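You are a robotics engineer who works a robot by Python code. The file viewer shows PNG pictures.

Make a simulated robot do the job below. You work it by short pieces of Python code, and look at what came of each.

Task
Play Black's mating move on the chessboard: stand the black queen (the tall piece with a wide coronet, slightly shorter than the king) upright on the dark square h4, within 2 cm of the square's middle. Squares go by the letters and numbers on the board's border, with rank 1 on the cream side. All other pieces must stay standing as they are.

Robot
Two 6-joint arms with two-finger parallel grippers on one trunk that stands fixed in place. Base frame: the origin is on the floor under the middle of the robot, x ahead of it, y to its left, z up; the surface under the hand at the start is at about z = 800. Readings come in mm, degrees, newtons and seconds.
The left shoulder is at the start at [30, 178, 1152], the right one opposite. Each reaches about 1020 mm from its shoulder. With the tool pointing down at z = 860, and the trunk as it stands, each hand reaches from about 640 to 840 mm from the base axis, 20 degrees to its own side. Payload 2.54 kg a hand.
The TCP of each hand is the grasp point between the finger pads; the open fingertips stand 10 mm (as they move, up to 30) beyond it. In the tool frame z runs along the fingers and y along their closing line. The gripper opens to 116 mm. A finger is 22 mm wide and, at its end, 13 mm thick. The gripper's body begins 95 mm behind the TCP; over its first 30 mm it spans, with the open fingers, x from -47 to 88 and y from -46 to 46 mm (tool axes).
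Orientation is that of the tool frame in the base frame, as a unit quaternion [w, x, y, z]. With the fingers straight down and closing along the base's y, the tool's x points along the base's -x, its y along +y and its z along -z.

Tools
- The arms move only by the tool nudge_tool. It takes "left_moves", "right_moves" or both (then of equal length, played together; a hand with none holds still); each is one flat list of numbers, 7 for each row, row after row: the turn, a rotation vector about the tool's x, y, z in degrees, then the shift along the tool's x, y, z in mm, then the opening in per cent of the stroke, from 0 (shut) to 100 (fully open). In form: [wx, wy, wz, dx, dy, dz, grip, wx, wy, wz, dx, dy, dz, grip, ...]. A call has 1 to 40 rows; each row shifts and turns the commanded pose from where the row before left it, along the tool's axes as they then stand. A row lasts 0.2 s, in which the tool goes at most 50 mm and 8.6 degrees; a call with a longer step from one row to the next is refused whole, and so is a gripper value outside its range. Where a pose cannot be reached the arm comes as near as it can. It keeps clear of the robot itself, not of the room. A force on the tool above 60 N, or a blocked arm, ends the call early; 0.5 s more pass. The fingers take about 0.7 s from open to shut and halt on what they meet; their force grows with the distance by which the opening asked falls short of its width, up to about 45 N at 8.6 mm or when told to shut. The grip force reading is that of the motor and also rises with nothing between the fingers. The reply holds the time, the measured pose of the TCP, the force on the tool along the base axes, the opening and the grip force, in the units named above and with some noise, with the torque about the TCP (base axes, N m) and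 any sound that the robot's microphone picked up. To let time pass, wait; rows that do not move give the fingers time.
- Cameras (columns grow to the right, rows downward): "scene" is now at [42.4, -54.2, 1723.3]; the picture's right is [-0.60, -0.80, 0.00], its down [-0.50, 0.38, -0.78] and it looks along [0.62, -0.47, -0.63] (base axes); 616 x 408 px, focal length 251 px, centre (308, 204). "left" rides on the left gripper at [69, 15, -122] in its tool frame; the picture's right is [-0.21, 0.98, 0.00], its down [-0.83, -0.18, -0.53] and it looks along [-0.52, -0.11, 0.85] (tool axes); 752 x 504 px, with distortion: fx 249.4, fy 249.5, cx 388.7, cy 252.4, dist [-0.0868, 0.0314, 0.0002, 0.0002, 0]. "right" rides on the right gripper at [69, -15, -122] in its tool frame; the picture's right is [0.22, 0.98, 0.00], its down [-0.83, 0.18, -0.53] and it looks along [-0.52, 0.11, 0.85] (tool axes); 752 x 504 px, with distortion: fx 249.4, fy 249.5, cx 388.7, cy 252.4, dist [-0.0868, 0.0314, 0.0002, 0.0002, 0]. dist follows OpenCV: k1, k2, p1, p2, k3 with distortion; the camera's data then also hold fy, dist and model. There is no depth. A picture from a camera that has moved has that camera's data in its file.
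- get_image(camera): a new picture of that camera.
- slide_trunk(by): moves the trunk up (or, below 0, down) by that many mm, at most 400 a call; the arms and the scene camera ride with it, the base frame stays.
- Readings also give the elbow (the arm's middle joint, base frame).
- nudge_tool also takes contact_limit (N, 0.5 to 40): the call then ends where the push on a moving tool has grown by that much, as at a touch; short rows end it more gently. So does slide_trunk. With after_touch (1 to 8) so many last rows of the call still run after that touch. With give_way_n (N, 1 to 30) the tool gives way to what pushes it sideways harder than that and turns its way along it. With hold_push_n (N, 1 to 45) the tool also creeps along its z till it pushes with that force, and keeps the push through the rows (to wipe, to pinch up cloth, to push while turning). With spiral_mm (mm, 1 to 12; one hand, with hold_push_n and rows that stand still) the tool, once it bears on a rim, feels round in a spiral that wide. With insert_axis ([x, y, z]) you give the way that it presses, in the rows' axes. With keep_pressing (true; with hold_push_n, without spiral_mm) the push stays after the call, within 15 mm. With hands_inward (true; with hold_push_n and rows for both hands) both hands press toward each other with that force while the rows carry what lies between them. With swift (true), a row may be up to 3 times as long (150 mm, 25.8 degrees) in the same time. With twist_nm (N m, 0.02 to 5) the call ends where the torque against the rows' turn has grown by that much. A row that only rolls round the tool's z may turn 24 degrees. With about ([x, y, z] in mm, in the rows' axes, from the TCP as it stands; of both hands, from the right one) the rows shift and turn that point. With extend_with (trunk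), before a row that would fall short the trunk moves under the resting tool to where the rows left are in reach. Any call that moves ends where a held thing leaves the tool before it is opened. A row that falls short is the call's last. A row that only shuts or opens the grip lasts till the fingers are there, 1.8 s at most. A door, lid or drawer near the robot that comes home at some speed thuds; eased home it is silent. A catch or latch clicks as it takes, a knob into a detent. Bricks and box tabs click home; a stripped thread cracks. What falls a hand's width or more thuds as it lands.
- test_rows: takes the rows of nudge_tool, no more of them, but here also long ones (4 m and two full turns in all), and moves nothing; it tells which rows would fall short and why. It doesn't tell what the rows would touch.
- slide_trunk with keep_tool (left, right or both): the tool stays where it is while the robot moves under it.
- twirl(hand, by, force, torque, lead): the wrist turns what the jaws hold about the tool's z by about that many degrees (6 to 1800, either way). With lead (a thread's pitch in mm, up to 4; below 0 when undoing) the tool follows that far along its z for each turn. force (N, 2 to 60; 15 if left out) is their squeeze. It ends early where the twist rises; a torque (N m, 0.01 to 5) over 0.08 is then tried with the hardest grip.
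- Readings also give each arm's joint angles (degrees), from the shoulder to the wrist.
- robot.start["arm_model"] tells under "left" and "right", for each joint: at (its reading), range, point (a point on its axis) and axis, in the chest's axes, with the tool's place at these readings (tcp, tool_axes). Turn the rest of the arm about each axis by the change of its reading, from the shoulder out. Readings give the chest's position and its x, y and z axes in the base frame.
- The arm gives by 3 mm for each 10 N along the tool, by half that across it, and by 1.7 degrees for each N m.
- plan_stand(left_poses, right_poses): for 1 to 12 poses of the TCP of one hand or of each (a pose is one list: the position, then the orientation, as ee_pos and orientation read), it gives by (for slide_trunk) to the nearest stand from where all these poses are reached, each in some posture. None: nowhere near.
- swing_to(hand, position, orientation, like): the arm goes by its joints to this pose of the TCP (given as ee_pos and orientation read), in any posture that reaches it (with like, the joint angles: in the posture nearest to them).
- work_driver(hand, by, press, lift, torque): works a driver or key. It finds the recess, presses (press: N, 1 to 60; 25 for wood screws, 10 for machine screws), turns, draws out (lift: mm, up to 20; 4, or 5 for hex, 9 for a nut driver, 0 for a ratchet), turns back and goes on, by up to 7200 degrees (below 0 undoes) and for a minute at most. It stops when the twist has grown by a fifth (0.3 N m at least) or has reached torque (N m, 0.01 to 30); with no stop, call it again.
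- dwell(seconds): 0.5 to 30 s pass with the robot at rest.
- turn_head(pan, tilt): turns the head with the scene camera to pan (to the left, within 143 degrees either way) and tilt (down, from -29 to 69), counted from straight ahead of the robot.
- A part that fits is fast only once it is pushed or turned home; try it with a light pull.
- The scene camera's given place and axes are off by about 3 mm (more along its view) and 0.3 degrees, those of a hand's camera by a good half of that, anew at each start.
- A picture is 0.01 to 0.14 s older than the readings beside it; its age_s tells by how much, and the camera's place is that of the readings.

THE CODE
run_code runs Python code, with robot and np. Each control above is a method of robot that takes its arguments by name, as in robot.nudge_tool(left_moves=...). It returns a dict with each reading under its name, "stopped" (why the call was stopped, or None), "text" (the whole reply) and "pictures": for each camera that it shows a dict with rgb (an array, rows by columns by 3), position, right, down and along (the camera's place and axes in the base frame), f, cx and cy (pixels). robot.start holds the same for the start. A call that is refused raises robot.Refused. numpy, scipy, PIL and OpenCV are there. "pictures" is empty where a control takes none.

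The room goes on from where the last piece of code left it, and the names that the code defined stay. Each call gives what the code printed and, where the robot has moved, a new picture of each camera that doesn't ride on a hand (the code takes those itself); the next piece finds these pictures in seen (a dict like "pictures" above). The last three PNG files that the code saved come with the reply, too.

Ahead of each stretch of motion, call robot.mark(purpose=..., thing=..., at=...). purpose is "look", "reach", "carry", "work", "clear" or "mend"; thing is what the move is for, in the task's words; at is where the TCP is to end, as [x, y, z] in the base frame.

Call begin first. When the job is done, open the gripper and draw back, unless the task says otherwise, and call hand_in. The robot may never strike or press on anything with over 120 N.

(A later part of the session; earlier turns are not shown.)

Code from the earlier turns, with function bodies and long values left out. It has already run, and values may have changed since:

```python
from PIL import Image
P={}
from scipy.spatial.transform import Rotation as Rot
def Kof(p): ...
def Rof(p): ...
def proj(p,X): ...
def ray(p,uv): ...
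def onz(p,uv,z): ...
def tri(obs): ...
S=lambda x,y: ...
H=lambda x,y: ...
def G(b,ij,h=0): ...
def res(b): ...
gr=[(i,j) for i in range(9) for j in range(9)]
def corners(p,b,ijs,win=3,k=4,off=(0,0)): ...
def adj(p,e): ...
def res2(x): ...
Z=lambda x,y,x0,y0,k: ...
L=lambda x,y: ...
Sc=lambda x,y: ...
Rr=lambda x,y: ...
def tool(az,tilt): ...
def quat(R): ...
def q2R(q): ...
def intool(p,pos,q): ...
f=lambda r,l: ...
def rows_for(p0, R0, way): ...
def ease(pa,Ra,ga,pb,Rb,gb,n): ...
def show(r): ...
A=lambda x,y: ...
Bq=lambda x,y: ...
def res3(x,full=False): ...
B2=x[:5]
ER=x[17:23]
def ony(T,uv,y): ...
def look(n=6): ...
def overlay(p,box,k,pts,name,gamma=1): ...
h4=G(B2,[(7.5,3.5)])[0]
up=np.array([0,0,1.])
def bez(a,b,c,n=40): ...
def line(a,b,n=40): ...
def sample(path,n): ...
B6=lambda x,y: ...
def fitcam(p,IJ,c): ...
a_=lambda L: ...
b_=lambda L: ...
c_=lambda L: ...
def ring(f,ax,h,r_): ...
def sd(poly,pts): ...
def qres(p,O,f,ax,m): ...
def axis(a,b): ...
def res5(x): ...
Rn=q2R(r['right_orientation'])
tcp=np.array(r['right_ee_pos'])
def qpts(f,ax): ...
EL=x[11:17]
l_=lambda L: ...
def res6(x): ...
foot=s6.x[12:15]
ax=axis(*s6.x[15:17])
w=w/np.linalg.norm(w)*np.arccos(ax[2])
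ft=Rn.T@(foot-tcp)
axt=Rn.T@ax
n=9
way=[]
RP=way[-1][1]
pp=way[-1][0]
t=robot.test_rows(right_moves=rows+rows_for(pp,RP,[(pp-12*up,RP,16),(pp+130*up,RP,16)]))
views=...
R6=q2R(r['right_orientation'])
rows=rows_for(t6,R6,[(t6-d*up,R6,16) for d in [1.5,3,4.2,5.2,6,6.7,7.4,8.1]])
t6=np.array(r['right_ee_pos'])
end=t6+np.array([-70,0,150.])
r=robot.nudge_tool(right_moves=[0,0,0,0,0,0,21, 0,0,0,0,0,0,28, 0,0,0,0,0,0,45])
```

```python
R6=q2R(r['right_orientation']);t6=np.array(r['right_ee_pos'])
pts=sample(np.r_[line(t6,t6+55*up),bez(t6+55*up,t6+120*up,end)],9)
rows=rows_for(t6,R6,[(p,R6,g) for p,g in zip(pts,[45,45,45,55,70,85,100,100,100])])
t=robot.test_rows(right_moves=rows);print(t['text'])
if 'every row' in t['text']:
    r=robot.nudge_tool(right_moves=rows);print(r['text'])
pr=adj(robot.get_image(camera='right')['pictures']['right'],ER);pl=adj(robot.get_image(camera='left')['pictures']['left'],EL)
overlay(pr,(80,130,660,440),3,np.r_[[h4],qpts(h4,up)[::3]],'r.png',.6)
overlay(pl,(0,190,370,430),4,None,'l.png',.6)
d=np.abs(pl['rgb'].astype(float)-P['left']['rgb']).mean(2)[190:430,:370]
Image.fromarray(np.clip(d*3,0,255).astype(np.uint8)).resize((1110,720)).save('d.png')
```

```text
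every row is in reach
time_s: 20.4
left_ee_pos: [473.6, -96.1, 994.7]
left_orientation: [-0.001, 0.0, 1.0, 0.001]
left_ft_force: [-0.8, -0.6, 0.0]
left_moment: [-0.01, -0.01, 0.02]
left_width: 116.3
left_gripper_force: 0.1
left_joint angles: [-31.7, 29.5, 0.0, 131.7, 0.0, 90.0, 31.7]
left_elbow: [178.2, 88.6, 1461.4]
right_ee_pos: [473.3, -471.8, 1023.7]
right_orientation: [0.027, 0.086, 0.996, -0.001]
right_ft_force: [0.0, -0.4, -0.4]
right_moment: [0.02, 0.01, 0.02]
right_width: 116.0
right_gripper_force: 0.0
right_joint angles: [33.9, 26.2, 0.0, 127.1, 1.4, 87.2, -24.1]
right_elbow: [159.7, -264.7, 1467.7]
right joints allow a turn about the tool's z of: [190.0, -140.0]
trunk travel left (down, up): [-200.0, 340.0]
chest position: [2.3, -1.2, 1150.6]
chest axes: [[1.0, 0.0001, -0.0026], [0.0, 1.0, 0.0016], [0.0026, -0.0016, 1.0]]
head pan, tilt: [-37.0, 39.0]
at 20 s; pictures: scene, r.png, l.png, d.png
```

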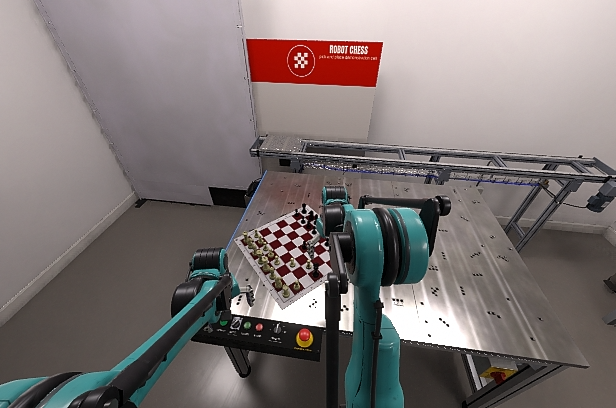

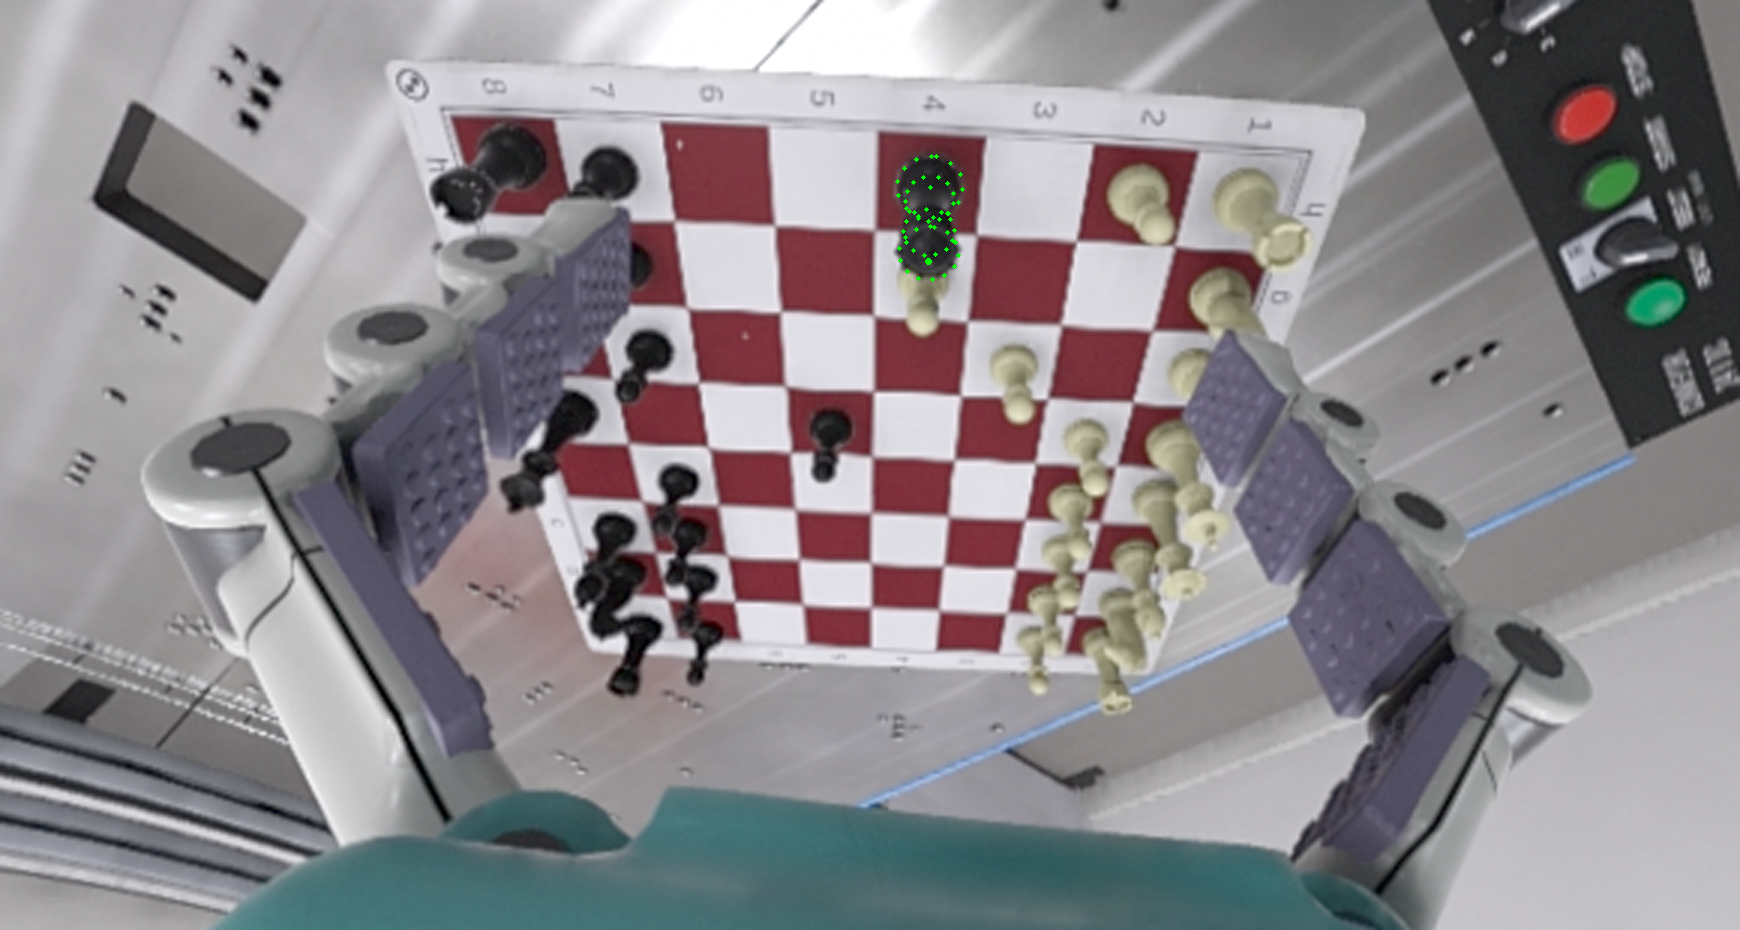

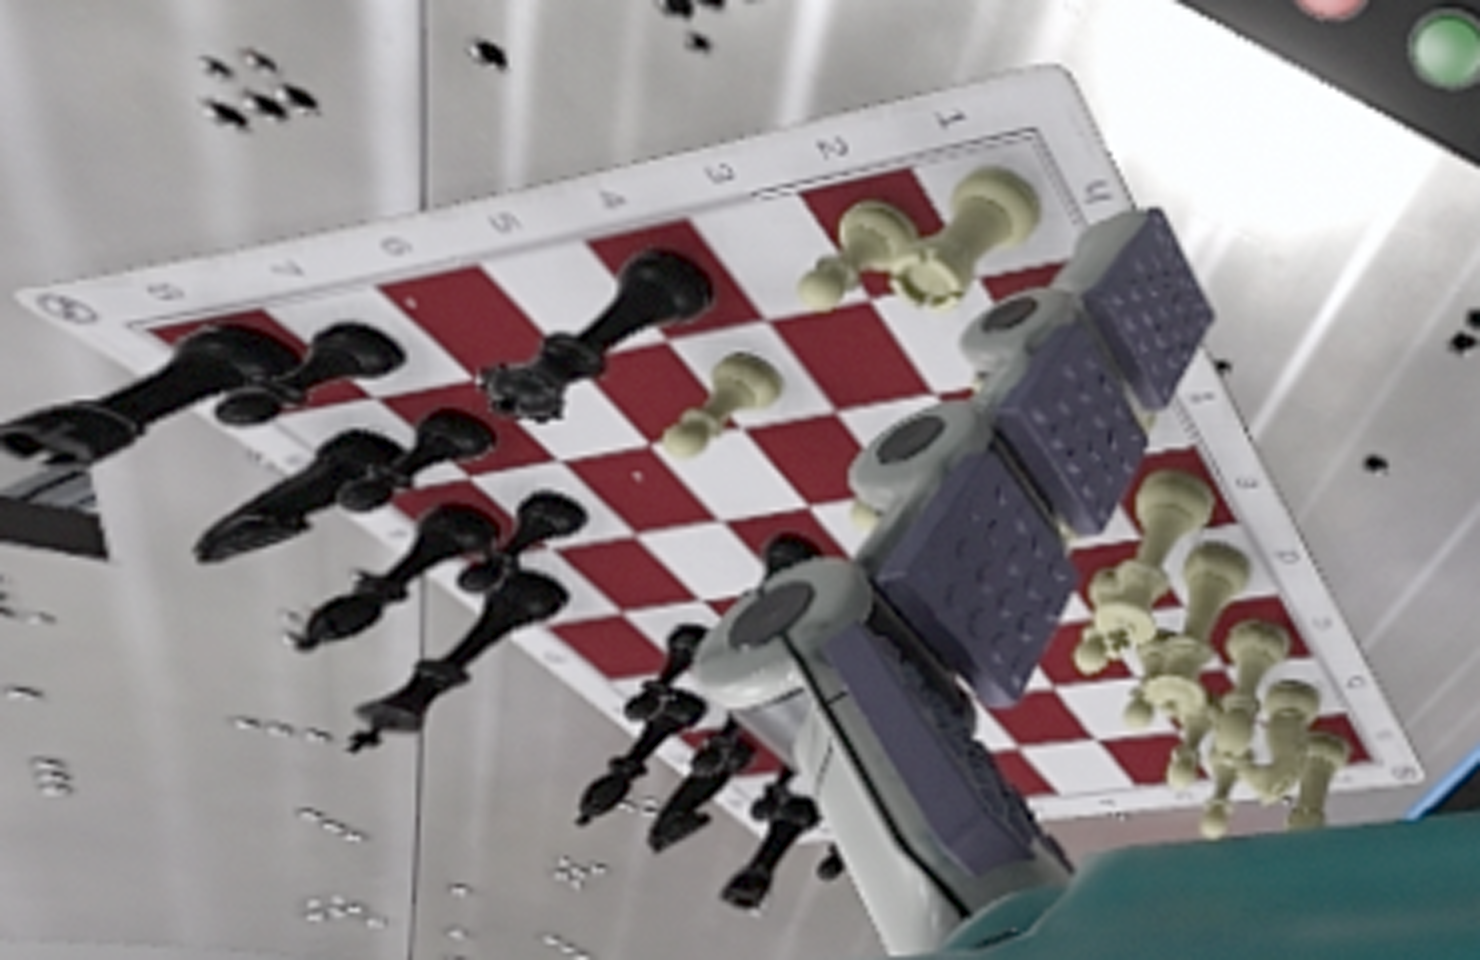

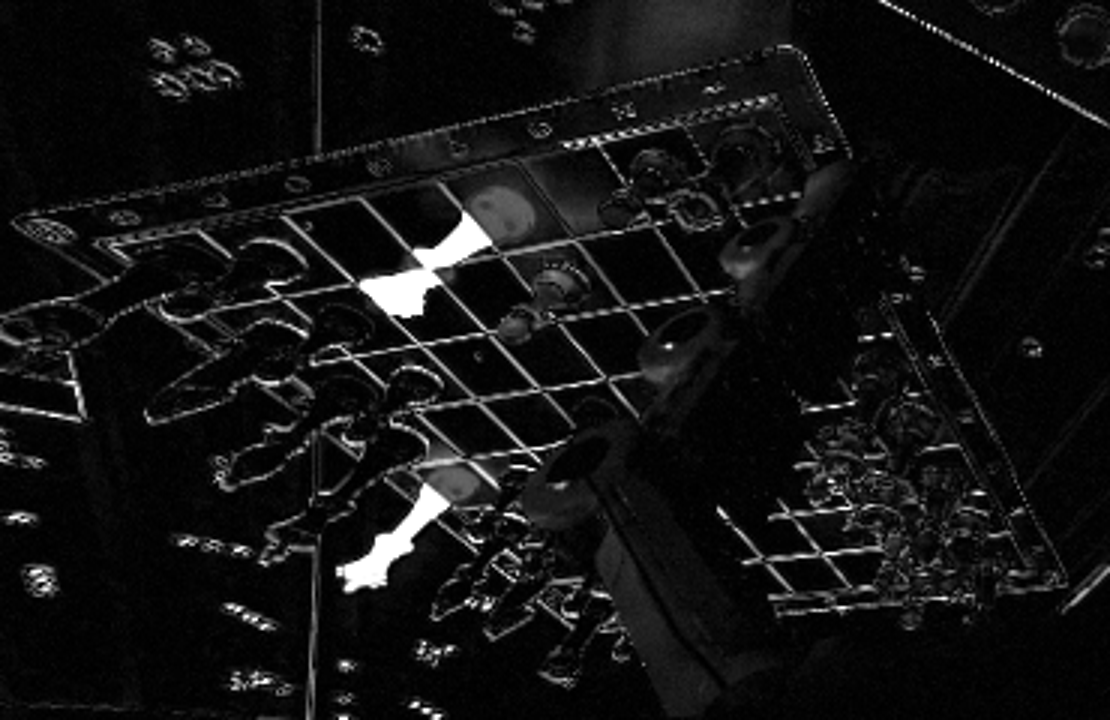

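Request:
hand_in()

```text
Handed in.
```

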